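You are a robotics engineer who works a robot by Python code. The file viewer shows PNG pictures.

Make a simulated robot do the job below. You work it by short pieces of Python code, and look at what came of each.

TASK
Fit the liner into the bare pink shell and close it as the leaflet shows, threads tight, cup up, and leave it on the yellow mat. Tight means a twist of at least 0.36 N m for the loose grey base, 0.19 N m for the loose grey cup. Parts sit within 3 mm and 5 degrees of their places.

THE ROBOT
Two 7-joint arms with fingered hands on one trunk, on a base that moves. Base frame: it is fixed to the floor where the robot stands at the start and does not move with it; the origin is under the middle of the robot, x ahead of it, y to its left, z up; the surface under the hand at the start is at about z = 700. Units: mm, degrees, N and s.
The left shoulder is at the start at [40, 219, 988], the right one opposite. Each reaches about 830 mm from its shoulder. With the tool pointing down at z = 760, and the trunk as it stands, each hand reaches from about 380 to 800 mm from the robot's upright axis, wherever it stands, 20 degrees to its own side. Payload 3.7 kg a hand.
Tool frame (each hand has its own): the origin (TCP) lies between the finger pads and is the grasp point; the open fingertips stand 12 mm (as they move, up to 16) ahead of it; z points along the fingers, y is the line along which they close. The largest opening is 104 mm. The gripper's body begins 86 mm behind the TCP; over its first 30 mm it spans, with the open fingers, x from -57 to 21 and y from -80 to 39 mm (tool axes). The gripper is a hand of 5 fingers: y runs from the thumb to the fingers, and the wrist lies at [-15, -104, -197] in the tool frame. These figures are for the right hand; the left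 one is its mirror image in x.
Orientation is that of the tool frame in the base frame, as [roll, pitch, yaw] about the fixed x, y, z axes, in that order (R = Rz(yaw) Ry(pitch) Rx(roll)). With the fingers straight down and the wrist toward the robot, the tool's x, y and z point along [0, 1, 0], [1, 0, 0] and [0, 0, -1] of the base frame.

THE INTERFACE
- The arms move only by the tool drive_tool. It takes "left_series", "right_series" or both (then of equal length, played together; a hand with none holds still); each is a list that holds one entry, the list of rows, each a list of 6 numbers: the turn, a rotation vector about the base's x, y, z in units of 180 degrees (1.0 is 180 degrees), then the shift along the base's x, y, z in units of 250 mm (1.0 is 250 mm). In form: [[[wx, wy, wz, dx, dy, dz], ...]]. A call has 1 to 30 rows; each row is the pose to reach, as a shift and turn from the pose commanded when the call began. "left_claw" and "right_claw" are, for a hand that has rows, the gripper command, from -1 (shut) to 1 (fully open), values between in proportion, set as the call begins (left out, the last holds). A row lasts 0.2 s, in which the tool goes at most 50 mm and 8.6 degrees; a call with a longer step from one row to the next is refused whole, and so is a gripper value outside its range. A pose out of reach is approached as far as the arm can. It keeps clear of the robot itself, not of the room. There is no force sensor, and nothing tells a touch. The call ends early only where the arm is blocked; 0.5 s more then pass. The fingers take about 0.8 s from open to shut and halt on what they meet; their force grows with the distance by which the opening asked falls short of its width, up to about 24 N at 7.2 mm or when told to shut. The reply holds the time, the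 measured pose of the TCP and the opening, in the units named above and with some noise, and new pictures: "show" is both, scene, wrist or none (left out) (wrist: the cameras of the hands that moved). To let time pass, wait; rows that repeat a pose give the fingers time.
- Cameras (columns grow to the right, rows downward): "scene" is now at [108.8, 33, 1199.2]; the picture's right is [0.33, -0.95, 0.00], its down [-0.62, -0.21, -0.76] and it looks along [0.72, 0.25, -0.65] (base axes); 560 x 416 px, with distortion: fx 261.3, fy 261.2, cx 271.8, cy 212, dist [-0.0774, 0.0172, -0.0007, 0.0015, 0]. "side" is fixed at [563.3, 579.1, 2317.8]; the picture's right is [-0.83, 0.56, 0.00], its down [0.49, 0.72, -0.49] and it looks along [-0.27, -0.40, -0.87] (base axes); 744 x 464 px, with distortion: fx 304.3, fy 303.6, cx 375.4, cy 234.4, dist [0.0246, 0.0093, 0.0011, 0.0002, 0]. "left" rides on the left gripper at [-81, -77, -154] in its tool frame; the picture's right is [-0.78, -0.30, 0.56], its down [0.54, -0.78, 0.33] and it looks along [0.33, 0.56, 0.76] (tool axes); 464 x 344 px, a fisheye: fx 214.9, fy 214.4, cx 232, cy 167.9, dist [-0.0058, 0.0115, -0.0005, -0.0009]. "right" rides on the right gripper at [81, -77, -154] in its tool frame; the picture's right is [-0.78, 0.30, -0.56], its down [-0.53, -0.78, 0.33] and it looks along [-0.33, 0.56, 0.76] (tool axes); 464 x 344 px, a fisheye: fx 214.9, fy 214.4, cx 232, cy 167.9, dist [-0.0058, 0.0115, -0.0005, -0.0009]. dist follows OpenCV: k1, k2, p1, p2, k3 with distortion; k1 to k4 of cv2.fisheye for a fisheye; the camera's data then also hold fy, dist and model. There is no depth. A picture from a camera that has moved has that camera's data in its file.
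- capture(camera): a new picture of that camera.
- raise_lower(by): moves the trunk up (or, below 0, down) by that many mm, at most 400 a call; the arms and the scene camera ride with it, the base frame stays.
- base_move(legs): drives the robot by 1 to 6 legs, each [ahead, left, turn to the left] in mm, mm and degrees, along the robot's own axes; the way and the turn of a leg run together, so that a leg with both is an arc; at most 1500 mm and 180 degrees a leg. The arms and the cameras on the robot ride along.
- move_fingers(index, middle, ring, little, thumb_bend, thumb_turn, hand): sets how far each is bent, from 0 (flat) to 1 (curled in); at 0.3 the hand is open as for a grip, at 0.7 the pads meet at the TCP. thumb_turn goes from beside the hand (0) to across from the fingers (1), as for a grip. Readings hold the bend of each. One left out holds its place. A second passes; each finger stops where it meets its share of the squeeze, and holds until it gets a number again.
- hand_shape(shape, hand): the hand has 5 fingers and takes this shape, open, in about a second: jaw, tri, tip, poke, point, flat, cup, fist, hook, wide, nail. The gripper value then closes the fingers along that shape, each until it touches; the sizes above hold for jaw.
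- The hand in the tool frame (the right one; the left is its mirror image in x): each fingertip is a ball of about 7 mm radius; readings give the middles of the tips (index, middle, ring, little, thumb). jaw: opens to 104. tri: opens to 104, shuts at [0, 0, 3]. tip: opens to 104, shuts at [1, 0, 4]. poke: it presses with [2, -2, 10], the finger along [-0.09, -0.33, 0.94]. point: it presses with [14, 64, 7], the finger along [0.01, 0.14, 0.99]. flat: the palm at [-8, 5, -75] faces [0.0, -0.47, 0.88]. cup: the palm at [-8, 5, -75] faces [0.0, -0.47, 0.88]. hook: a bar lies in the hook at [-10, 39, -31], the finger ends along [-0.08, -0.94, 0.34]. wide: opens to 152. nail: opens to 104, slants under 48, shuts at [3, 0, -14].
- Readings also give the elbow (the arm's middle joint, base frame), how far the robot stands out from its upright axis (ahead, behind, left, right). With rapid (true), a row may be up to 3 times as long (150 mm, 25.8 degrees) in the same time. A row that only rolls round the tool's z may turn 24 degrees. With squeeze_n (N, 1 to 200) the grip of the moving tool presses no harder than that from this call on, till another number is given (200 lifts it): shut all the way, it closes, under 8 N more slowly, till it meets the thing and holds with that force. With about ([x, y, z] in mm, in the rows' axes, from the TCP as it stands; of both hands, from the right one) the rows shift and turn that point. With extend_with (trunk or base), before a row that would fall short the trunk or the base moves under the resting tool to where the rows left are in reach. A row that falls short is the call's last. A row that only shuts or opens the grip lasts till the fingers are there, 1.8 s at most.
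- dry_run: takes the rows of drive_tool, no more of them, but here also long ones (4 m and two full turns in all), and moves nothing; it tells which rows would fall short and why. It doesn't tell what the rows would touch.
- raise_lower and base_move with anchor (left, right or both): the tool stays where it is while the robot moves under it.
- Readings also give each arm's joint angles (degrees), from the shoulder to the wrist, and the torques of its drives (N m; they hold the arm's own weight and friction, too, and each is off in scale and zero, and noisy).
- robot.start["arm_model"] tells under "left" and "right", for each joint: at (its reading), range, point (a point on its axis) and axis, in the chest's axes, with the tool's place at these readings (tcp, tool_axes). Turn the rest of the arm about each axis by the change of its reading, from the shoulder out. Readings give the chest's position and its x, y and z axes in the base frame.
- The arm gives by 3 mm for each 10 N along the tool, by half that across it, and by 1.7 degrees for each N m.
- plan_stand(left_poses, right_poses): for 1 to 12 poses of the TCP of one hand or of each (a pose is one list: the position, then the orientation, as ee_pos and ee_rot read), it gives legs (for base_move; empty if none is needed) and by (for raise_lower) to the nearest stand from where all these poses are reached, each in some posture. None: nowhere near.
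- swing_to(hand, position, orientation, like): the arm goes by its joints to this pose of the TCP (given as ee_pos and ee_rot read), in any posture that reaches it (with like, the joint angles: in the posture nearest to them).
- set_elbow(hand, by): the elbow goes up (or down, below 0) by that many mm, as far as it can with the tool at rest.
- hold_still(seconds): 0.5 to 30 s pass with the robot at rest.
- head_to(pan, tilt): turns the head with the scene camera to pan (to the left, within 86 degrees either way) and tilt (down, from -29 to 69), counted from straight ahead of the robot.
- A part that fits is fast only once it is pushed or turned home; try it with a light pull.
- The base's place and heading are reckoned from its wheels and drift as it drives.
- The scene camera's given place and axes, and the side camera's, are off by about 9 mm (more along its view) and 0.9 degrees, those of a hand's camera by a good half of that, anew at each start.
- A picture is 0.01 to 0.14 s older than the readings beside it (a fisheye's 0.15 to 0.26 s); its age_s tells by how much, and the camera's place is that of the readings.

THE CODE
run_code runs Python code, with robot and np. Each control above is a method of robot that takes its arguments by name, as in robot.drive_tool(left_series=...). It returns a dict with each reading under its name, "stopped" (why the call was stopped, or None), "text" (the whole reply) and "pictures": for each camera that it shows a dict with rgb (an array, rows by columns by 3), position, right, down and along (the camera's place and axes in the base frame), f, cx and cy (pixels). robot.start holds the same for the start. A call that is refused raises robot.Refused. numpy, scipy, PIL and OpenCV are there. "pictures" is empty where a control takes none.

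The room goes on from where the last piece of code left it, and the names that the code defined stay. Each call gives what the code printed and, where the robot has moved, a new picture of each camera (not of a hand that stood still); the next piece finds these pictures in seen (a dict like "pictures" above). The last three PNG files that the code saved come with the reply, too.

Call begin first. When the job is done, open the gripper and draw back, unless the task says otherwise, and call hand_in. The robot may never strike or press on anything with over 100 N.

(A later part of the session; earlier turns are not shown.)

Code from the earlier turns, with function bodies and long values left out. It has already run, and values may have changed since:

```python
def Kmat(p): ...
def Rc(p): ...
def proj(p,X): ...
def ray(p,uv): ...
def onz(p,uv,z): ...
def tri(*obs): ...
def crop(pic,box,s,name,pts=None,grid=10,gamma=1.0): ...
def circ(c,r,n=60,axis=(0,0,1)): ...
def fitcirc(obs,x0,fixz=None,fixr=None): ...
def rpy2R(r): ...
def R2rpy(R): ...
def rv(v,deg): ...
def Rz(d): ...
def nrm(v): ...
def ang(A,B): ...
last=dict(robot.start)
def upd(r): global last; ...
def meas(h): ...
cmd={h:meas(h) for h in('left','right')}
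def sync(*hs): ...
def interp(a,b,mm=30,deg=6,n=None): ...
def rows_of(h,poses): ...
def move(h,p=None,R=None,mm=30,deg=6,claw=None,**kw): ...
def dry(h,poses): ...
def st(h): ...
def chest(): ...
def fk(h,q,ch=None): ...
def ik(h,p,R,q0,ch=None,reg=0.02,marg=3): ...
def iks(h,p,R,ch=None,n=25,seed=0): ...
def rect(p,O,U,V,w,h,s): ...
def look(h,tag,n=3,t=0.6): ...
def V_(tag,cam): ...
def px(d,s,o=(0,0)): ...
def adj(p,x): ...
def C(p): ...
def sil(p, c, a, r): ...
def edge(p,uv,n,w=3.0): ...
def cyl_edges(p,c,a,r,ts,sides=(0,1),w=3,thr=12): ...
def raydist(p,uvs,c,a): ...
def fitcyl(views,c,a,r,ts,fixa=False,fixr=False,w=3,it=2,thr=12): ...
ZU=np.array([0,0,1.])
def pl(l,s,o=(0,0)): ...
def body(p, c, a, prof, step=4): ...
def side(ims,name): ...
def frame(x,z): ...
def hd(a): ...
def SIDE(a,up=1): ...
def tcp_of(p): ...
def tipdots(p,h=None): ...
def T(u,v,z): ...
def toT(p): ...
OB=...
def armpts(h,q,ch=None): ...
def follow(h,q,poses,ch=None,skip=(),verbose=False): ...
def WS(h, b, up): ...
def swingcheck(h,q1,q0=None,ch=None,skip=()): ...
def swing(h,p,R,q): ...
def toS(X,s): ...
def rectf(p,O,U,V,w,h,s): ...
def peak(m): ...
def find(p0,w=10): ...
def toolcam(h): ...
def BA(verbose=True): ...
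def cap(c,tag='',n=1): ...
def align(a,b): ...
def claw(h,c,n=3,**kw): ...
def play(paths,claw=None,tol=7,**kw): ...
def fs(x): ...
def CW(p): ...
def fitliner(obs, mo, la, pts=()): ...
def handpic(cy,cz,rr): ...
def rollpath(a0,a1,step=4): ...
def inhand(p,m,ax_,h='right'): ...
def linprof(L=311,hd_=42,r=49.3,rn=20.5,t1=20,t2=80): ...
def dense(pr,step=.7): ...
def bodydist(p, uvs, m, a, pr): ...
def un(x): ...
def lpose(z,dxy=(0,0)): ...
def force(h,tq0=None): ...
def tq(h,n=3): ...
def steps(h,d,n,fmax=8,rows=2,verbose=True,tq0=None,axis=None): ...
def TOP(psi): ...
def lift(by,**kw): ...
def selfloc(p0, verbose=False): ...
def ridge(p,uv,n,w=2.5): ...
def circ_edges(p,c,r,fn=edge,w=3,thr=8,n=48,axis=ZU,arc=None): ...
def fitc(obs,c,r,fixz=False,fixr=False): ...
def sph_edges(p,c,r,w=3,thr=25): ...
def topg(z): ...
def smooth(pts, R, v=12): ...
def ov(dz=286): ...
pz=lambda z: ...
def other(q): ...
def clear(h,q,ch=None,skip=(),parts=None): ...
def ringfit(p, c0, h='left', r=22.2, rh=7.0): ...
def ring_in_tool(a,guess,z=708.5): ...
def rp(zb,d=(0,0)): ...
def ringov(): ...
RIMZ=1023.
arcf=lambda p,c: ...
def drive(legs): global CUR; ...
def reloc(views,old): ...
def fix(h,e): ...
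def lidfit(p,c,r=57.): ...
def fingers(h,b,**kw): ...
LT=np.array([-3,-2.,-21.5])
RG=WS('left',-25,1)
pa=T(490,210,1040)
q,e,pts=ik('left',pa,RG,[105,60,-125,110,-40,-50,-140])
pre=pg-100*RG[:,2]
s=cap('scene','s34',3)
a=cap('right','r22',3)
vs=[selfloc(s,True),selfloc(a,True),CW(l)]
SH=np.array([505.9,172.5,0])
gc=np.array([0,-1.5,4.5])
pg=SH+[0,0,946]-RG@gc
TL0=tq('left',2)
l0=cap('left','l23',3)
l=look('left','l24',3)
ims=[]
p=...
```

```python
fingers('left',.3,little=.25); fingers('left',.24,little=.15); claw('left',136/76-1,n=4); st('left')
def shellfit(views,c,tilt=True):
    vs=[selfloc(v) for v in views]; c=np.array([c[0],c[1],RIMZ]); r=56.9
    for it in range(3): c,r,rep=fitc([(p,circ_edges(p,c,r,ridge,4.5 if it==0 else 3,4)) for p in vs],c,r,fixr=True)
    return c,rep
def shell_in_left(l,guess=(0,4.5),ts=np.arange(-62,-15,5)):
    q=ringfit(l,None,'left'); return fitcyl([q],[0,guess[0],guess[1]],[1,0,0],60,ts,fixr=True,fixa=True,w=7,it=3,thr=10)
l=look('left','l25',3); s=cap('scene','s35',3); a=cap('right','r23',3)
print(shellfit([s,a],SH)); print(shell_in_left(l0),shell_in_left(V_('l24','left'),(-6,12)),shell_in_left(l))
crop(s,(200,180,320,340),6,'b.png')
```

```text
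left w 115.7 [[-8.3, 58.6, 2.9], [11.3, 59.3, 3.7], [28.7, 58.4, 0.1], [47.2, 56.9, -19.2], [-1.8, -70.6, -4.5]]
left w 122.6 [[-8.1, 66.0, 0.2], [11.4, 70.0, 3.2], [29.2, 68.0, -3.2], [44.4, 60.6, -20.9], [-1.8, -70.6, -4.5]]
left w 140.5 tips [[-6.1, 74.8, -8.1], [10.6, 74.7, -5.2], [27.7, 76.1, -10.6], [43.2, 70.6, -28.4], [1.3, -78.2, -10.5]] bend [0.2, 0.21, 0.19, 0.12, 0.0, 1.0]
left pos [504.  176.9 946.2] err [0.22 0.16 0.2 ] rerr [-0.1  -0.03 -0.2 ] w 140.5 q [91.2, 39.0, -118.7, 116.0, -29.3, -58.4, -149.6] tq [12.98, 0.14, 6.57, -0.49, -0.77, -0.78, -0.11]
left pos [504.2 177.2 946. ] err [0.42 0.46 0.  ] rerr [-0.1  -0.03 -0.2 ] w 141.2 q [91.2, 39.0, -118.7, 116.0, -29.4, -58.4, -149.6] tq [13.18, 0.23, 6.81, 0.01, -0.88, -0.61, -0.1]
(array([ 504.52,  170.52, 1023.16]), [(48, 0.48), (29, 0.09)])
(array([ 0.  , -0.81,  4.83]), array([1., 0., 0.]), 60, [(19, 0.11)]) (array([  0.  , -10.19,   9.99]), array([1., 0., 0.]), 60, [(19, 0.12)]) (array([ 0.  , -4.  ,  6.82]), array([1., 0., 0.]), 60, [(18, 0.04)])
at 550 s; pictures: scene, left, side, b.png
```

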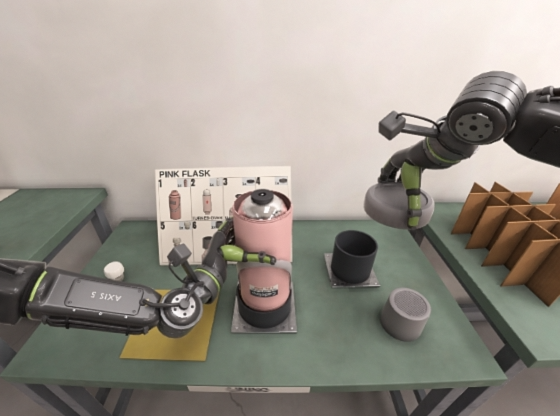

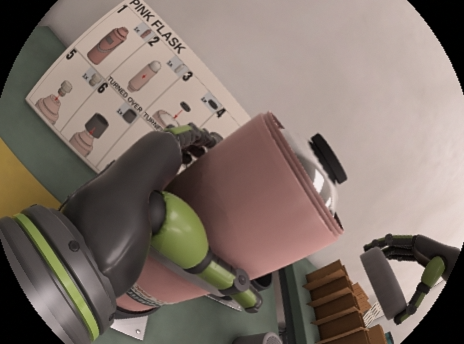

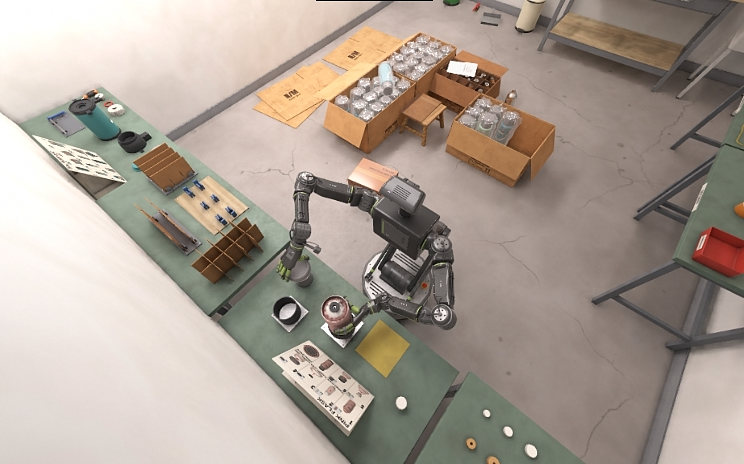

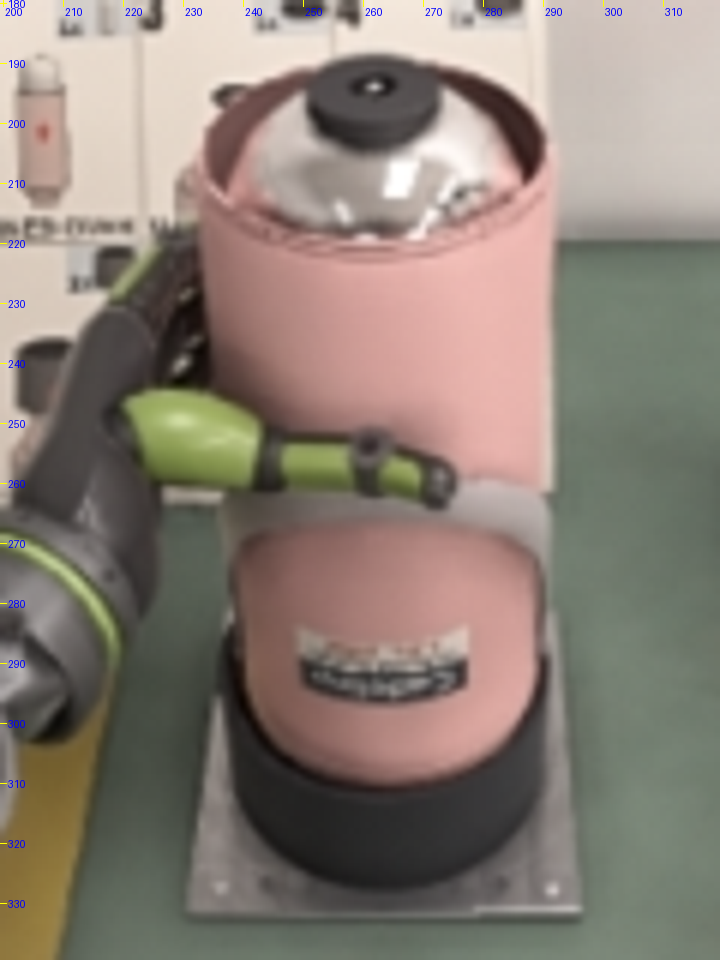

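```python
import inspect
l=look('left','a'); s=cap('scene','a',3); r=cap('right','a',3); sd=cap('side','a',3)
st('right')
print({k:v for k,v in last.items() if k not in('text','pictures')})
crop(l,(0,0,464,344),2,'l.png',grid=50); crop(s,(0,0,560,416),2,'s.png',grid=50); crop(r,(0,0,464,344),2,'r.png',grid=50)
print(shell_in_left(l,(-4,6.8)))
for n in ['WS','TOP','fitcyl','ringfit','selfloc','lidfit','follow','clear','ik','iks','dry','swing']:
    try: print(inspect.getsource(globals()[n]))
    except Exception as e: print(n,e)
```

```text
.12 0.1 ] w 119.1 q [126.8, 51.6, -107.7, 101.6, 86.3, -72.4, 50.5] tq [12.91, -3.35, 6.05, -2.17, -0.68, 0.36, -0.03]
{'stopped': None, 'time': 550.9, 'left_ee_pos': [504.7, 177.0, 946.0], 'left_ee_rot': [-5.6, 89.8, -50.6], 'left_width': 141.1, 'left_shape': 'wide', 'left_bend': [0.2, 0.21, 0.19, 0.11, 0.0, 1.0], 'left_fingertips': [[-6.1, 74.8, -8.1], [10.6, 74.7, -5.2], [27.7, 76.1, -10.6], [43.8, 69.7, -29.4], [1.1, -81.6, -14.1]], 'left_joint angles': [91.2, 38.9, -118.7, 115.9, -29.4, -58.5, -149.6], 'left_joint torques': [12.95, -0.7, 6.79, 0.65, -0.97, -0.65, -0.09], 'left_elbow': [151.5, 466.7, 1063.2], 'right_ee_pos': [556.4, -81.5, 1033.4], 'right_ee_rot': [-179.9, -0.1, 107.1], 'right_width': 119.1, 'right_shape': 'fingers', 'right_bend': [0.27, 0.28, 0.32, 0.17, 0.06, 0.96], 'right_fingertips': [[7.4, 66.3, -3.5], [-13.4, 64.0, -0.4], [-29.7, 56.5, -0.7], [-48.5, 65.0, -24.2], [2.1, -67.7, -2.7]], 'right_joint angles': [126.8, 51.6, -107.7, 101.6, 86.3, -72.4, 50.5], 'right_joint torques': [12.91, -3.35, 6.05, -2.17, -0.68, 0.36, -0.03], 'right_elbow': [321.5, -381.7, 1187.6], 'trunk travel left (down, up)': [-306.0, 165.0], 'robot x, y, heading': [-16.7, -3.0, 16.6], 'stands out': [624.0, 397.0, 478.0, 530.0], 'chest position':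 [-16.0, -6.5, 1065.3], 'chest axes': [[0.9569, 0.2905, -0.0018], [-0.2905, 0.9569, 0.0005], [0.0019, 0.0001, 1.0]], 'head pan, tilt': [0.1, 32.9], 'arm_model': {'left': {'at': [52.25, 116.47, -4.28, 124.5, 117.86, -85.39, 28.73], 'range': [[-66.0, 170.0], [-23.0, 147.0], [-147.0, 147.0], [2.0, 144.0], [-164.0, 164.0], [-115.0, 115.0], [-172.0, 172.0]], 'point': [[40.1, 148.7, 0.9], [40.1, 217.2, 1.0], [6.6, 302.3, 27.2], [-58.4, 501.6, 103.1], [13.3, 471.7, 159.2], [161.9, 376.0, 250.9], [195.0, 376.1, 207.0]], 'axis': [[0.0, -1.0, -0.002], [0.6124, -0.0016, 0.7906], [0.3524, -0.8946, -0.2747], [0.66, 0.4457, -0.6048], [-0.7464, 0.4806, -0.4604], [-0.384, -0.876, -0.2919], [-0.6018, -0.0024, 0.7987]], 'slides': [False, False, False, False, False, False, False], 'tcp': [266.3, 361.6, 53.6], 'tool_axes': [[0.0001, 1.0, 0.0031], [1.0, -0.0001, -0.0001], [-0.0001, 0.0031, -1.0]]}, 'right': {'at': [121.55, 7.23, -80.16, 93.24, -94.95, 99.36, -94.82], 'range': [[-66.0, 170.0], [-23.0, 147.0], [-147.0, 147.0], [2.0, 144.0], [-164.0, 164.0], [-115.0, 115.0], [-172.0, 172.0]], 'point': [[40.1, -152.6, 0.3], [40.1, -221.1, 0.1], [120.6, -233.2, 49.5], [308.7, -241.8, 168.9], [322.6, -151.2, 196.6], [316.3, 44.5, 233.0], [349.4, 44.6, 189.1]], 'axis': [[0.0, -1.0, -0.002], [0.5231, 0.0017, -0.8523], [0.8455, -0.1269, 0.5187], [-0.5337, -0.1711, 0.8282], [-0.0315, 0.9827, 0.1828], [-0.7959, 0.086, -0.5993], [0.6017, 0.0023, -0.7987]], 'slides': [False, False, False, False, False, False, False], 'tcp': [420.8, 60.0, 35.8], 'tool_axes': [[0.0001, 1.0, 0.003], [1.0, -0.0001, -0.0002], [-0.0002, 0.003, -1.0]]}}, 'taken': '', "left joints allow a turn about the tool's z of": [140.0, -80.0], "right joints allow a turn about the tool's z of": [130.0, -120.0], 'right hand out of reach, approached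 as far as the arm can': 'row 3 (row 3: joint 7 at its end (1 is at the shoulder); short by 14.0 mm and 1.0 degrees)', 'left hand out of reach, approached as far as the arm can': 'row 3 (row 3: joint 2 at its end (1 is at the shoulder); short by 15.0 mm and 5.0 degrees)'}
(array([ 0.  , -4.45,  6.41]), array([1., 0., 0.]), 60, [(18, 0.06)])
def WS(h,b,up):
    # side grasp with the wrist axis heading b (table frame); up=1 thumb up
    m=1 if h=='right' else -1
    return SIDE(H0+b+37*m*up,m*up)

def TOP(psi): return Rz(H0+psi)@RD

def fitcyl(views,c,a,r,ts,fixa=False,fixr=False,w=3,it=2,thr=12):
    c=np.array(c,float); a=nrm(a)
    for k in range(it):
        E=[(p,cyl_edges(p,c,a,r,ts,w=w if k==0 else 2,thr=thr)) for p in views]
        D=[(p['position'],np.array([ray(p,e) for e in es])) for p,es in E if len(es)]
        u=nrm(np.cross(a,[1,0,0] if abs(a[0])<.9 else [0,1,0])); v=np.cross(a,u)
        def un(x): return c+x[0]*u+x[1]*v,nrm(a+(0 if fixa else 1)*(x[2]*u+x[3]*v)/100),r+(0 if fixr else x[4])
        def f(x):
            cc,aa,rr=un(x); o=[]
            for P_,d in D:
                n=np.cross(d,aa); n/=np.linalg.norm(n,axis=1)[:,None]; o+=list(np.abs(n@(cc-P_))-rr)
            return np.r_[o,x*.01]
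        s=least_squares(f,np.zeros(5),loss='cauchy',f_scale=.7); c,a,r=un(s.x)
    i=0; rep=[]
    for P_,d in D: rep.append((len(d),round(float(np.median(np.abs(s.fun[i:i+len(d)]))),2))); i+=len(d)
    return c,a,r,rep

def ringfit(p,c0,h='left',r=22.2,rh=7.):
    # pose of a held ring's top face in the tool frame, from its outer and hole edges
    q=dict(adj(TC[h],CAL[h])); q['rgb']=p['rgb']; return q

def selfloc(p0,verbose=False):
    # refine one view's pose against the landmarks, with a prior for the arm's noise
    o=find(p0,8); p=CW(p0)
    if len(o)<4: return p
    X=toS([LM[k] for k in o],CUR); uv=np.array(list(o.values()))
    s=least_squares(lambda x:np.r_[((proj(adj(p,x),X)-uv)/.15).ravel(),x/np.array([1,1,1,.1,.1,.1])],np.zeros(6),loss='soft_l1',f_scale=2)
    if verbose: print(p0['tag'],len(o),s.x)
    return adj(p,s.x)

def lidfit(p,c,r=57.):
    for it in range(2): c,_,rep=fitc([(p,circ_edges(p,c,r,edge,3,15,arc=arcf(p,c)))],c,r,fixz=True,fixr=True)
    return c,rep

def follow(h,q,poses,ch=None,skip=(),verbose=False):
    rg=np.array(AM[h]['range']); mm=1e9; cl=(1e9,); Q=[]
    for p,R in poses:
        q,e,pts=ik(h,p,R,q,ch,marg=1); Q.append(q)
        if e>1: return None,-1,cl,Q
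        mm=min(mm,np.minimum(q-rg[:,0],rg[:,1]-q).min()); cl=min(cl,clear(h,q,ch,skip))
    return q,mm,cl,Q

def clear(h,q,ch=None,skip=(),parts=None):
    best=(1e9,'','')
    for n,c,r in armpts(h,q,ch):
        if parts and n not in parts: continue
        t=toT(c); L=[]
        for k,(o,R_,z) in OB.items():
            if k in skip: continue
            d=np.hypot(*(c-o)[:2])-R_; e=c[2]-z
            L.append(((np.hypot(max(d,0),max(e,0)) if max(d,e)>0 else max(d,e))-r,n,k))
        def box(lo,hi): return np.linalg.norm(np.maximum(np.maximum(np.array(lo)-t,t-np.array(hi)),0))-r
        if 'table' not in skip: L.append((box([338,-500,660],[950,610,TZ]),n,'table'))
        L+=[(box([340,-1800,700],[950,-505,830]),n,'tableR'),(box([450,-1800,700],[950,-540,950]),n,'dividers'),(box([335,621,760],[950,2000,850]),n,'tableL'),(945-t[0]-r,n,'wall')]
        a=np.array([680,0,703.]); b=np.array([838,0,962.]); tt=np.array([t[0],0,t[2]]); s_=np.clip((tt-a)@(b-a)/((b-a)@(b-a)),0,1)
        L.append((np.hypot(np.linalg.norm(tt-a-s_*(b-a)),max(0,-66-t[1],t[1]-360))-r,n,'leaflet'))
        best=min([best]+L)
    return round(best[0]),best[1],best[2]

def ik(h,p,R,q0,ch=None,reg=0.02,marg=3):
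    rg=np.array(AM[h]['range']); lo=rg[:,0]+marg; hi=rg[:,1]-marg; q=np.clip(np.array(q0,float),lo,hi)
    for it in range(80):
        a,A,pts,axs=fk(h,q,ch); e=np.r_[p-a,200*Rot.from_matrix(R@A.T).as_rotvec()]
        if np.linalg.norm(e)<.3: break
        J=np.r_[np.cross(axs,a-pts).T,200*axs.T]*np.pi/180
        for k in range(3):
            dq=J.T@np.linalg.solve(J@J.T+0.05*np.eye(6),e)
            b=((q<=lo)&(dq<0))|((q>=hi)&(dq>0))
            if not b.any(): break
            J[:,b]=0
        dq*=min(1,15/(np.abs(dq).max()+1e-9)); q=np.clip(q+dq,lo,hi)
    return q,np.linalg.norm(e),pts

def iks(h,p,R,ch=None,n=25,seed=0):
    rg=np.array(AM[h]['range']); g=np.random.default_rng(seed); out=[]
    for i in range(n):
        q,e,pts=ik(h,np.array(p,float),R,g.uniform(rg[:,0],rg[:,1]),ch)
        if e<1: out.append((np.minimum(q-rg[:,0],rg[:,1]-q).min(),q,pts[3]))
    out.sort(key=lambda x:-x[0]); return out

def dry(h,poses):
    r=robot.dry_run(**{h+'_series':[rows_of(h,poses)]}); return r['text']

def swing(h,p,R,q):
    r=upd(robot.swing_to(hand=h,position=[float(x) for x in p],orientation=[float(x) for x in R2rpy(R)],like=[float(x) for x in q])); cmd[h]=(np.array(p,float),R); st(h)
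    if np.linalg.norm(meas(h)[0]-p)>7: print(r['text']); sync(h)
at 551 s; pictures: scene, side, l.png, s.png, r.png
```

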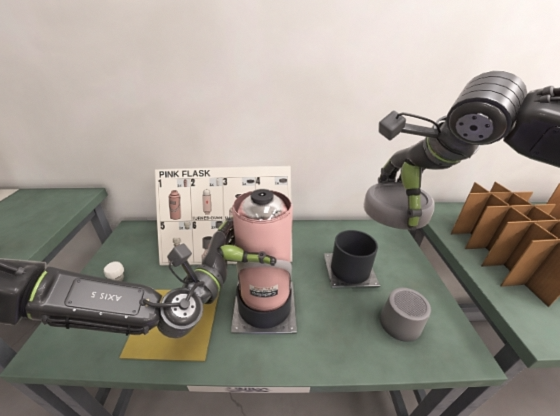

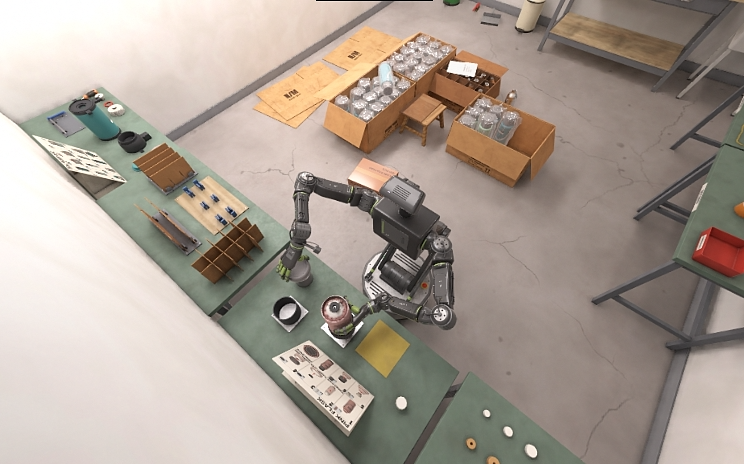

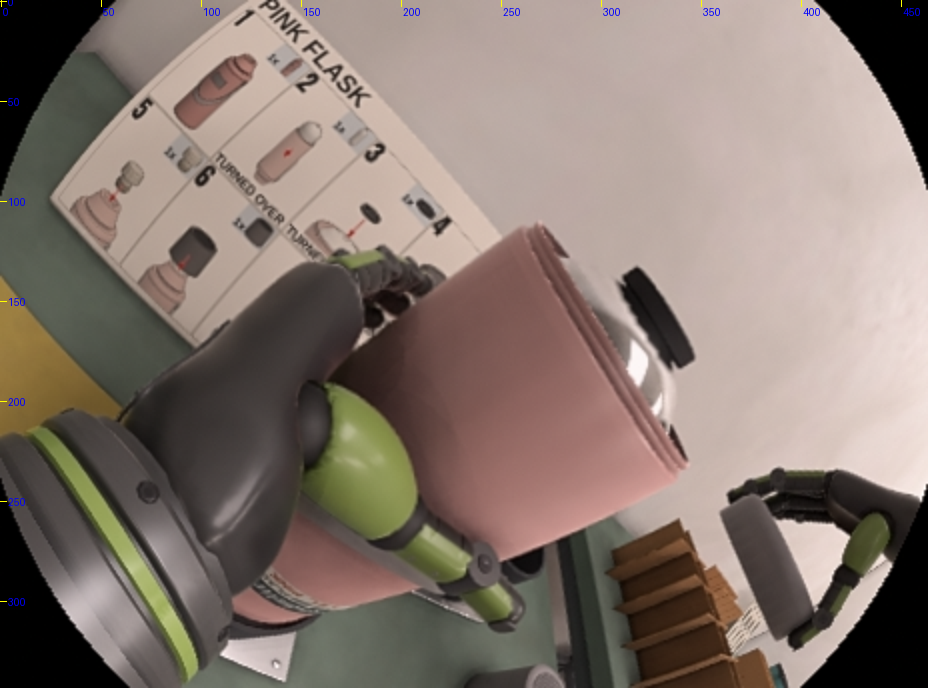

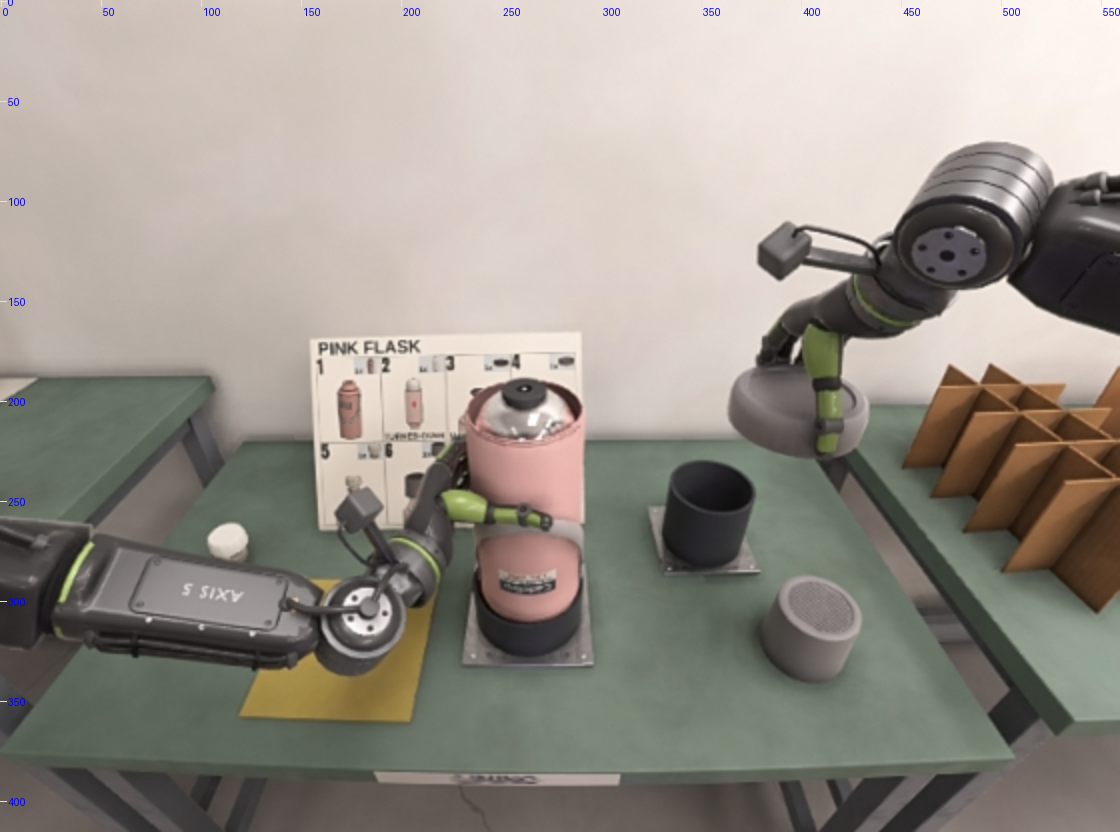

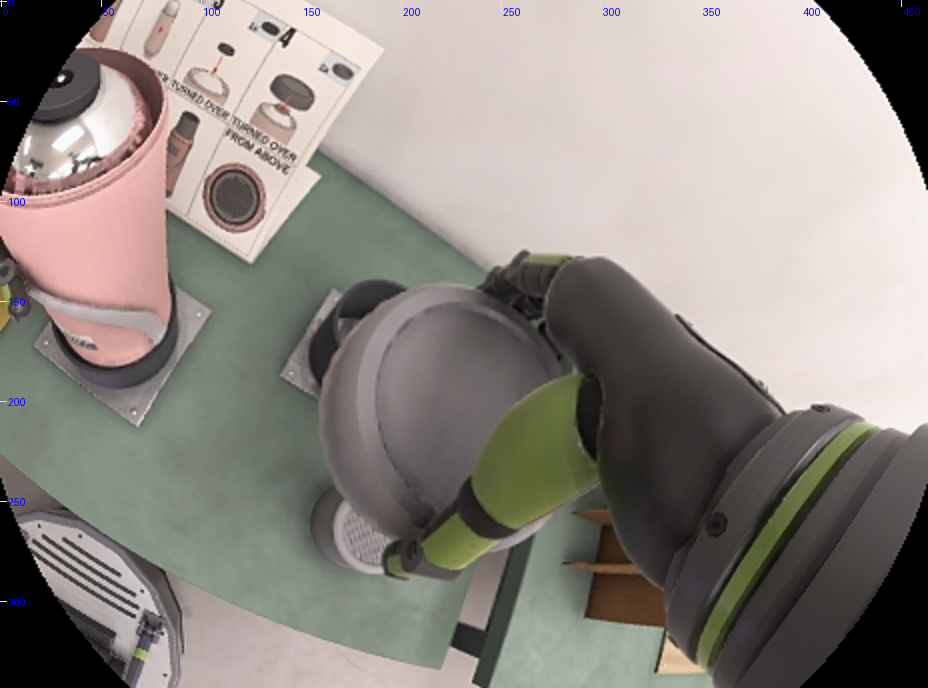

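```python
R=cmd['left'][1]
print(R.round(3))
move('left',cmd['left'][0]+R@np.array([0,-3.0,2.5]),mm=2)
claw('left',130/76-1,n=4,squeeze_n=20)
l=look('left','b'); print(shell_in_left(l,(-1.5,4)))
tqL0=tq('left')
claw('left',-1,n=6,squeeze_n=10)
l2=look('left','c'); print(shell_in_left(l2,(-1.5,4)))
print(force('left',tqL0))
s=cap('scene','c',3)
side([crop(l,(100,80,380,344),2.2,None,grid=50),crop(l2,(100,80,380,344),2.2,None,grid=50)],'l.png')
crop(s,(190,160,340,350),5,'s.png')
```

```text
[[ 0.    0.71  0.71]
 [ 0.    0.71 -0.71]
 [-1.    0.    0.  ]]
left w 131.2 tips [[-6.0, 70.7, -4.4], [10.6, 72.3, -3.6], [28.0, 72.0, -7.9], [43.5, 69.3, -27.3], [-0.9, -71.2, -6.3]] bend [0.23, 0.23, 0.21, 0.13, 0.0, 1.0]
left pos [503.4 172.7 946.2] err [-0.03 -0.15  0.2 ] rerr [-0.15 -0.13 -0.  ] w 130.7 q [91.1, 38.3, -118.5, 116.0, -28.9, -59.1, -150.0] tq [13.08, -0.47, 6.72, 0.52, -0.97, -0.53, -0.07]
(array([ 0.  , -1.49,  3.27]), array([1., 0., 0.]), 60, [(20, 0.06)])
left w 117.0 tips [[-6.9, 60.9, 0.4], [10.8, 63.1, 1.5], [27.0, 61.7, -1.1], [42.4, 57.8, -18.9], [0.1, -67.2, -1.6]] bend [0.3, 0.28, 0.29, 0.3, 0.05, 0.97]
left pos [502.9 173.7 945.8] err [-0.53  0.85 -0.2 ] rerr [ 0.12 -0.16 -0.3 ] w 112.3 q [91.1, 38.4, -118.6, 116.0, -29.3, -58.9, -150.0] tq [13.0, -0.72, 6.5, 0.91, -0.83, -0.06, 0.11]
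(array([ 0.  , -3.85,  8.86]), array([1., 0., 0.]), 60, [(19, 0.11)])
[-0.96  0.45  0.37  0.18 -0.2   0.37]
at 558 s; pictures: scene, left, side, l.png, s.png
```

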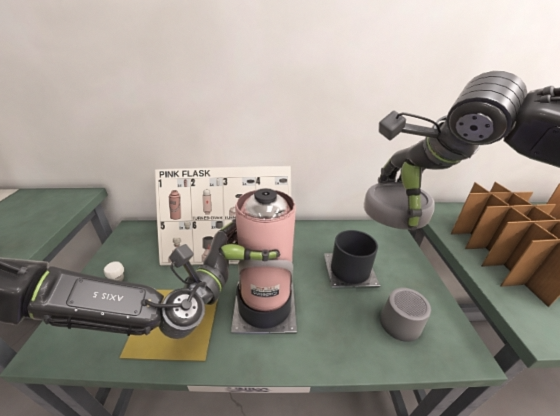

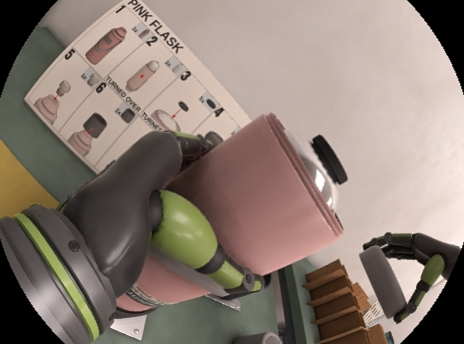

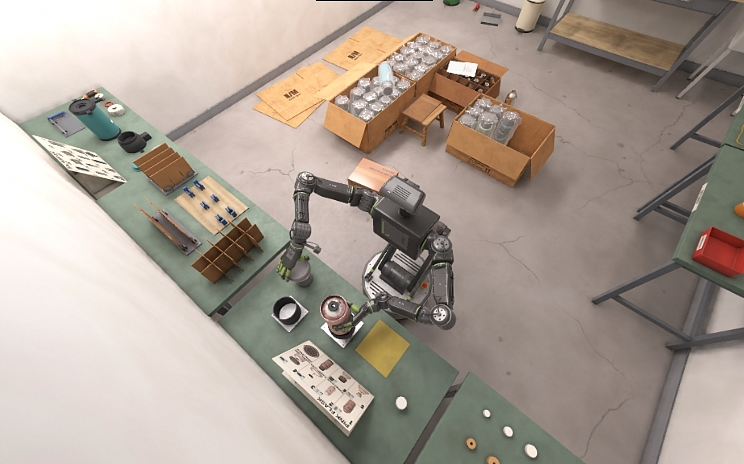

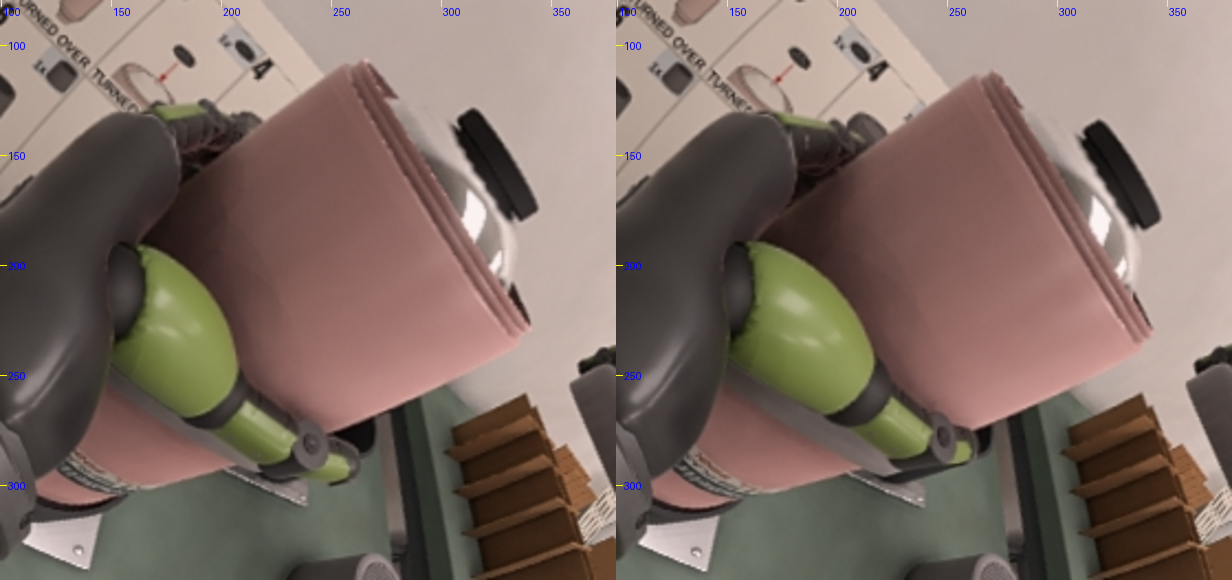

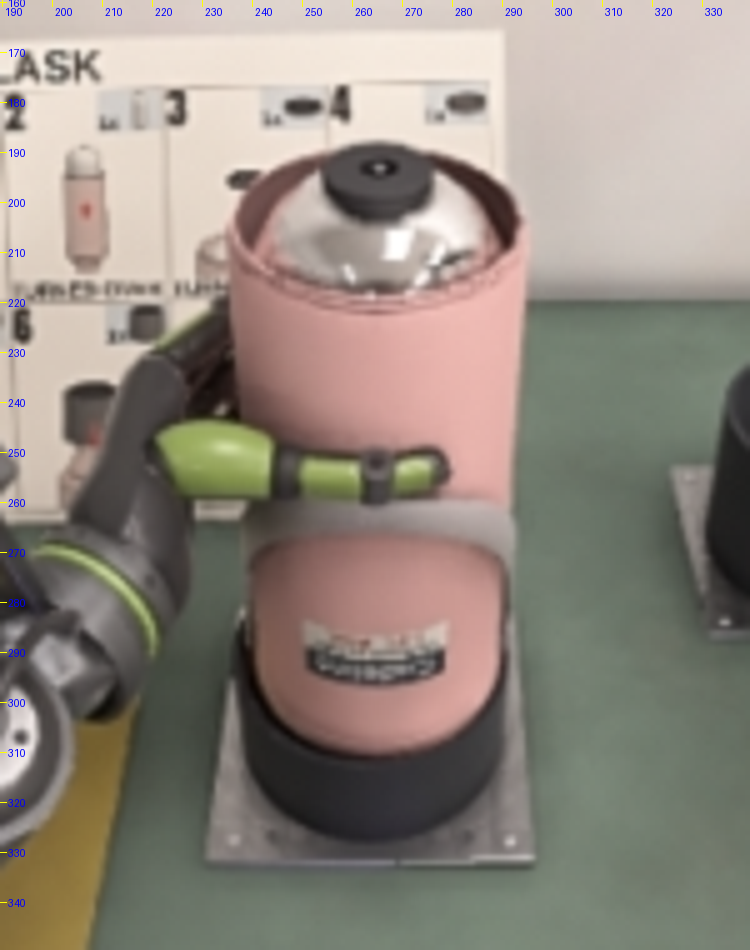

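```python
print(last['left_fingertips'],last['left_bend'])
claw('left',-1,n=5,squeeze_n=20)
l2=look('left','d'); print(shell_in_left(l2,(-4,9)))
print(last['left_fingertips'],last['left_bend'])
print(force('left',tqL0))
s=cap('scene','d',3); r=cap('right','d',3)
print(shellfit([s,r],(506,166)))
vs=[selfloc(s),selfloc(r),CW(l2)]
c=cmd['left'][0]+cmd['left'][1]@np.array([0,-4,9]); print(c)
print(fitcyl(vs[:2],c,[0,0,1],60,np.r_[np.arange(-130,-60,8),np.arange(10,65,6)],fixr=True,w=5,it=3,thr=10))
print(fitcyl(vs,c,[0,0,1],60,np.r_[np.arange(-130,-60,8),np.arange(10,65,6)],fixr=True,w=5,it=3,thr=10))
```

```text
[[-5.8, 62.0, 0.7], [11.1, 62.6, 3.1], [27.0, 61.7, -1.1], [42.5, 58.0, -19.3], [-0.4, -65.7, -1.1]] [0.29, 0.28, 0.29, 0.3, 0.17, 0.97]
left w 111.7 tips [[-5.8, 62.0, 0.7], [10.4, 61.8, 1.6], [27.1, 61.1, -1.0], [43.5, 56.3, -19.9], [-0.5, -65.2, -1.0]] bend [0.29, 0.29, 0.29, 0.3, 0.2, 0.97]
left pos [503.1 174.2 945.8] err [-0.33  1.35 -0.2 ] rerr [ 0.12 -0.16 -0.2 ] w 111.9 q [91.1, 38.4, -118.6, 116.0, -29.2, -59.0, -150.0] tq [12.52, -1.58, 6.43, 1.2, -0.78, -0.08, 0.05]
(array([ 0.  , -3.24, 10.21]), array([1., 0., 0.]), 60, [(20, 0.16)])
[[-5.8, 60.3, 0.9], [10.4, 61.8, 1.6], [27.0, 59.8, -0.2], [42.1, 57.4, -18.4], [-0.1, -64.5, -1.4]] [0.29, 0.29, 0.29, 0.3, 0.2, 0.97]
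[-1.2   3.04  1.29  0.21 -0.06 -0.22]
(array([ 508.23,  164.95, 1023.84]), [(48, 0.8), (30, 0.24)])
[506.96 163.66 946.  ]
(array([506.93, 166.56, 946.  ]), array([ 0.02, -0.01,  1.  ]), 60, [(34, 0.45), (29, 0.14)])
(array([505.88, 165.51, 946.  ]), array([ 0.01, -0.02,  1.  ]), 60, [(36, 0.96), (29, 0.27), (27, 0.32)])
at 560 s; pictures: scene, side
```

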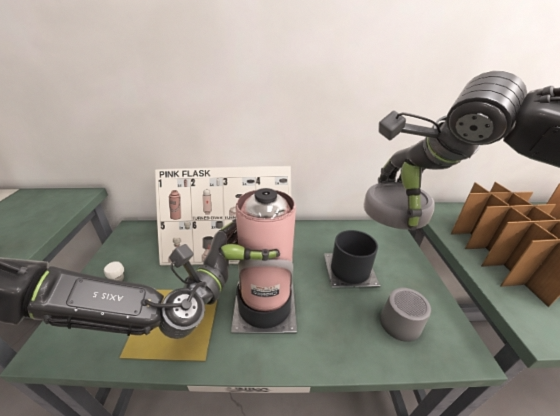

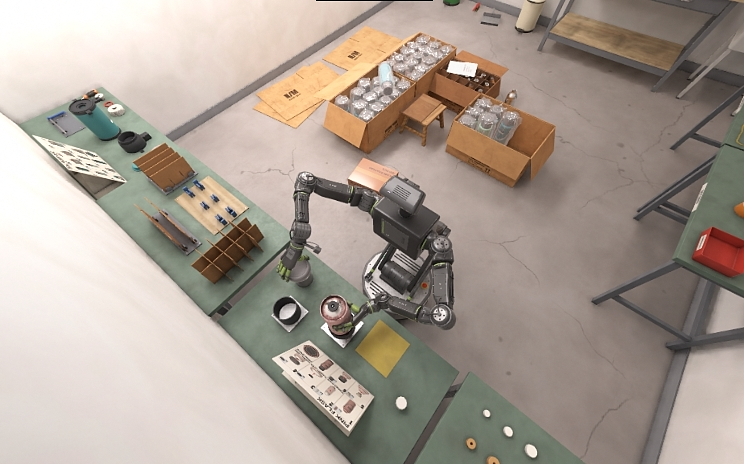

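```python
move('left',cmd['left'][0]+np.array([-3,4.0,0]),mm=1.5)
l2=look('left','e'); print(shell_in_left(l2,(-4,10)))
print(force('left',tqL0))
s=cap('scene','e',3); r=cap('right','e',3)
c,rep=shellfit([s,r],(505,170)); print(c,rep)
vs=[selfloc(s),selfloc(r),CW(l2)]
c=meas('left')[0]+cmd['left'][1]@np.array([0,-3.3,10.2]); print(c)
np.set_printoptions(precision=3,suppress=True)
print(fitcyl(vs[:2],c,[0,0,1],60,np.r_[np.arange(-130,-60,8),np.arange(10,65,6)],fixr=True,w=4,it=3,thr=10))
print(fitcyl(vs,c,[0,0,1],60,np.r_[np.arange(-130,-60,8),np.arange(10,65,6)],fixr=True,w=4,it=3,thr=10))
np.set_printoptions(precision=2,suppress=True)
crop(vs[0],(220,170,310,240),10,'s.png',pts=circ(np.array([505,170,1023.5]),56.9))
crop(vs[1],(0,0,120,130),6,'r.png',pts=circ(np.array([505,170,1023.5]),56.9))
```

```text
left pos [500.3 177.3 946.4] err [-0.13  0.45  0.4 ] rerr [-0.28 -0.11 -0.1 ] w 111.4 q [91.1, 39.4, -118.7, 116.7, -29.6, -58.8, -149.8] tq [15.52, 0.47, 8.75, 0.37, -1.73, -1.02, 0.07]
(array([ 0.  , -3.7 ,  9.79]), array([1., 0., 0.]), 60, [(19, 0.09)])
[-0.07 -1.81 -4.4  -0.02  0.13  0.48]
[ 504.4   168.89 1023.19] [(48, 0.56), (29, 0.11)]
[505.18 167.75 946.4 ]
(array([504.222, 169.464, 946.4  ]), array([ 0.007, -0.003,  1.   ]), 60, [(31, 0.37), (28, 0.23)])
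(array([502.981, 168.226, 946.4  ]), array([-0.001, -0.002,  1.   ]), 60, [(34, 1.03), (26, 0.45), (28, 0.21)])
at 562 s; pictures: scene, left, side, s.png, r.png
```

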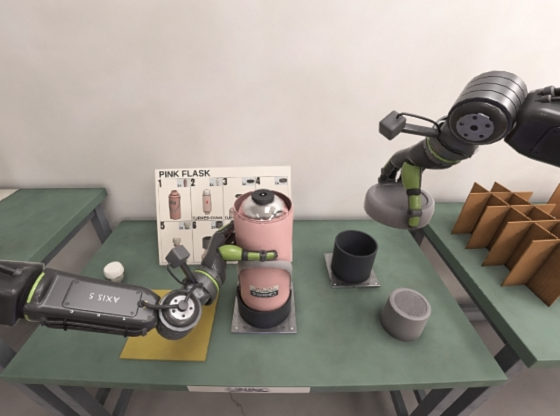

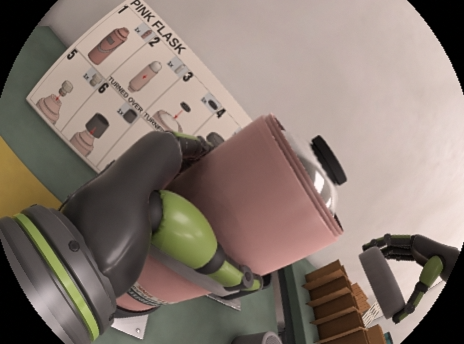

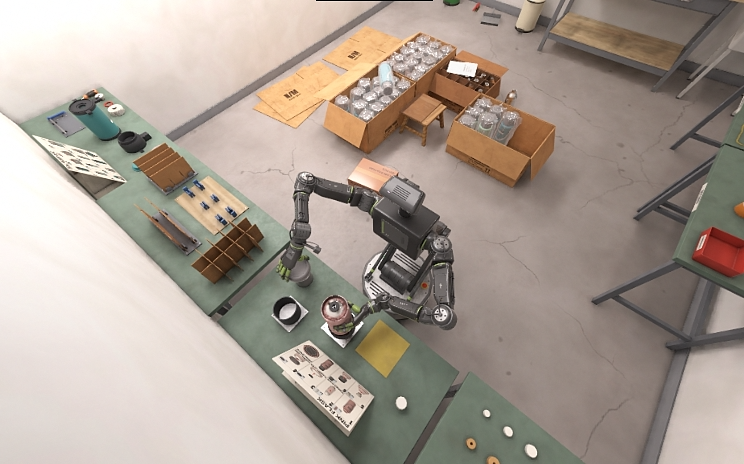

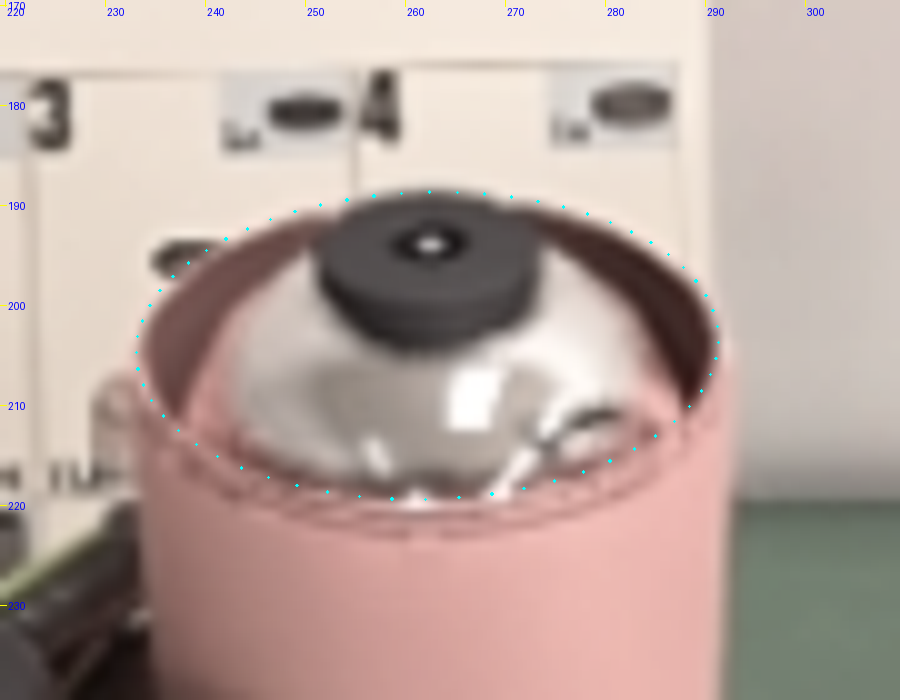

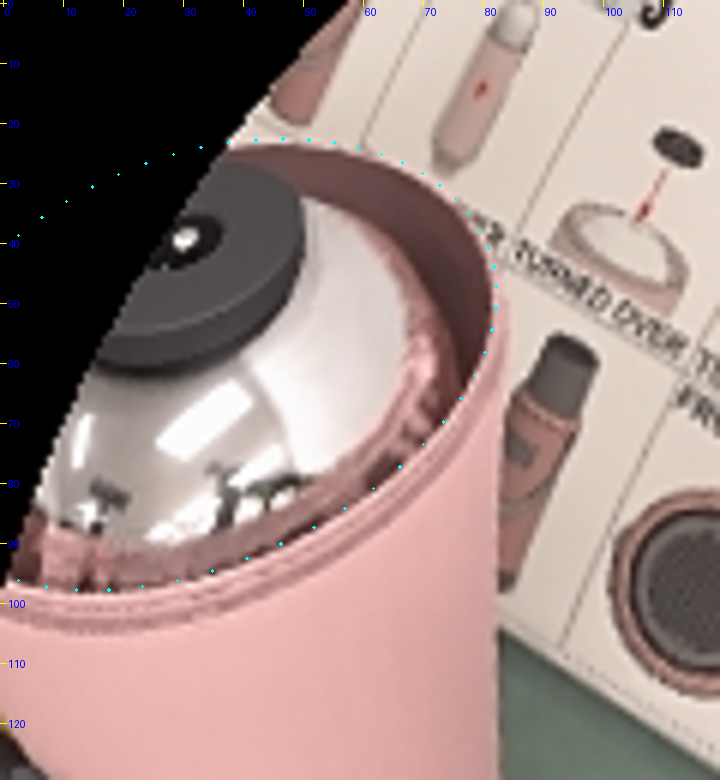

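```python
SH=np.array([504.4,168.9,SH[2]]) if len(SH)==3 else np.array([504.4,168.9]); print(SH,RIMZ,LT)
def lidpose(psi,zlow,c=None):
    c=SH if c is None else c; R=TOP(psi); p=np.array([c[0],c[1],zlow])-R@np.array([LT[0],LT[1],10.]); return p,R
a=(cmd['right'][0]+[0,0,45],cmd['right'][1]); b=lidpose(55,1066)
path=interp(cmd['right'],a,15)+interp(a,b,20,4)
q,mm,cl,Q=follow('right',np.array(last['right_joint angles']),path); print(q,mm,cl)
for psi in (75,65,55,30,0,-20,-40,-50):
    q2,mm,cl,_=follow('right',q,interp(b,lidpose(psi,1016),20,5)); print(psi,None if q2 is None else q2.round(0),mm,cl)
print(dry('right',[a,b]))
```

```text
[504.4 168.9   0. ] 1023.0 [ -3.   -2.  -21.5]
[114.87  16.77 -90.43  69.37 110.15 -67.45  -0.05] 38.297123852605466 (24, 'fing', 'shell')
75 [106.  16. -86.  66. 116. -70. -25.] 39.466379715380114 (4, 'fing', 'shell')
65 [108.  18. -89.  71. 111. -65. -12.] 40.41365496020424 (4, 'fing', 'shell')
55 [111.  19. -93.  76. 107. -62.   3.] 40.639955365237526 (4, 'fing', 'shell')
30 [ 119.   17. -102.   82.   96.  -60.   38.] 39.98501148873485 (4, 'fing', 'shell')
0 [ 125.    9. -110.   81.   91.  -70.   72.] 31.725911407282474 (4, 'fing', 'shell')
-20 [ 127.    2. -113.   75.   94.  -80.   89.] 24.534500815525778 (5, 'fing', 'shell')
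-40 [ 126.   -6. -116.   64.   99.  -90.  101.] 16.909148527453592 (4, 'fing', 'shell')
-50 [ 125.  -10. -117.   57.  101.  -96.  106.] 12.999436724299574 (3, 'fing', 'shell')
every row is in reach
right fingertips at the last pose, as now bent (base frame): [[515.0, 237.0, 1080.0], [533.0, 228.0, 1078.0], [548.0, 217.0, 1078.0], [567.0, 219.0, 1102.0], [479.0, 108.0, 1080.0]]
at 562 s; pictures: scene, side
```

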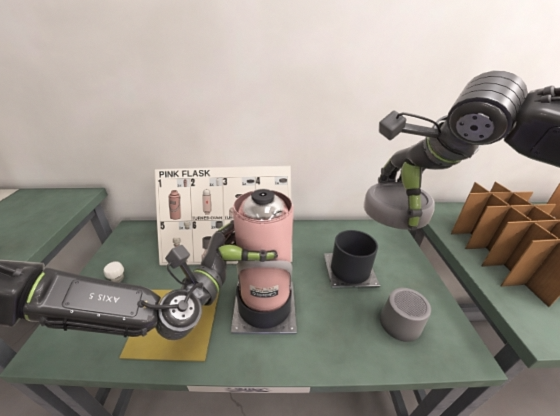

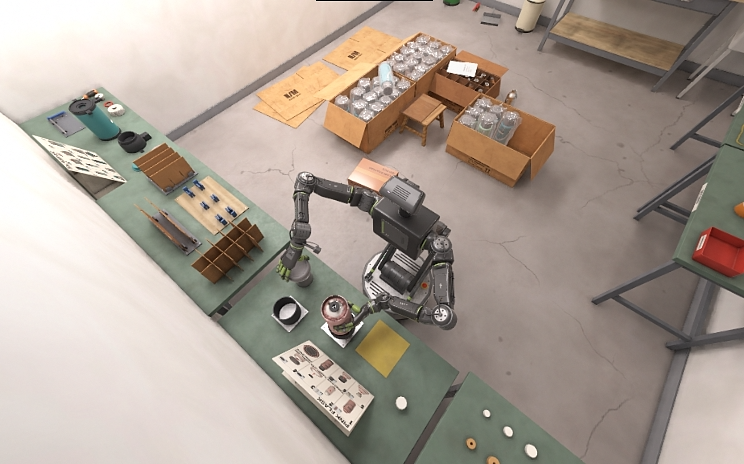

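```python
OB['shell']=(SH.copy(),)+tuple(OB['shell'][1:])
a=(cmd['right'][0]+[0,0,45],cmd['right'][1]); b=lidpose(70,1066)
play({'right':interp(cmd['right'],a,12)+interp(a,b,16,4)})
r=look('right','f'); st('left'); s=cap('scene','f',3); l=cap('left','f',3)
print(shell_in_left(l,(-4,10)))
print(last['chest position'],last['right_fingertips'])
crop(r,(0,0,464,344),2,'r.png',grid=50); crop(s,(190,110,340,290),5,'s.png'); crop(l,(220,50,464,290),4,'l.png')
```

```text
right pos [ 502.2  173.3 1076. ] err [0.69 2.25 0.  ] rerr [-0.38  0.32 -0.1 ] w 118.2 q [111.6, 14.9, -86.5, 61.6, 117.4, -72.8, -20.5] tq [16.86, 1.41, 5.49, -1.32, 0.22, 0.6, -0.03]
left pos [500.5 179.6 945.6] err [ 0.07  2.75 -0.4 ] rerr [-0.07 -0.07 -0.1 ] w 111.1 q [90.9, 39.4, -118.8, 116.7, -29.9, -58.9, -149.8] tq [14.81, -0.64, 8.57, 0.62, -1.6, -0.99, 0.07]
(array([ 0.  , -4.99, 10.41]), array([1., 0., 0.]), 60, [(18, 0.19)])
[-13.9, -4.9, 1067.2] [[6.8, 64.4, -2.4], [-13.4, 64.0, -0.4], [-30.1, 56.0, -1.6], [-48.3, 65.5, -23.5], [2.2, -69.1, -4.1]]
at 568 s; pictures: scene, right, side, r.png, s.png, l.png
```

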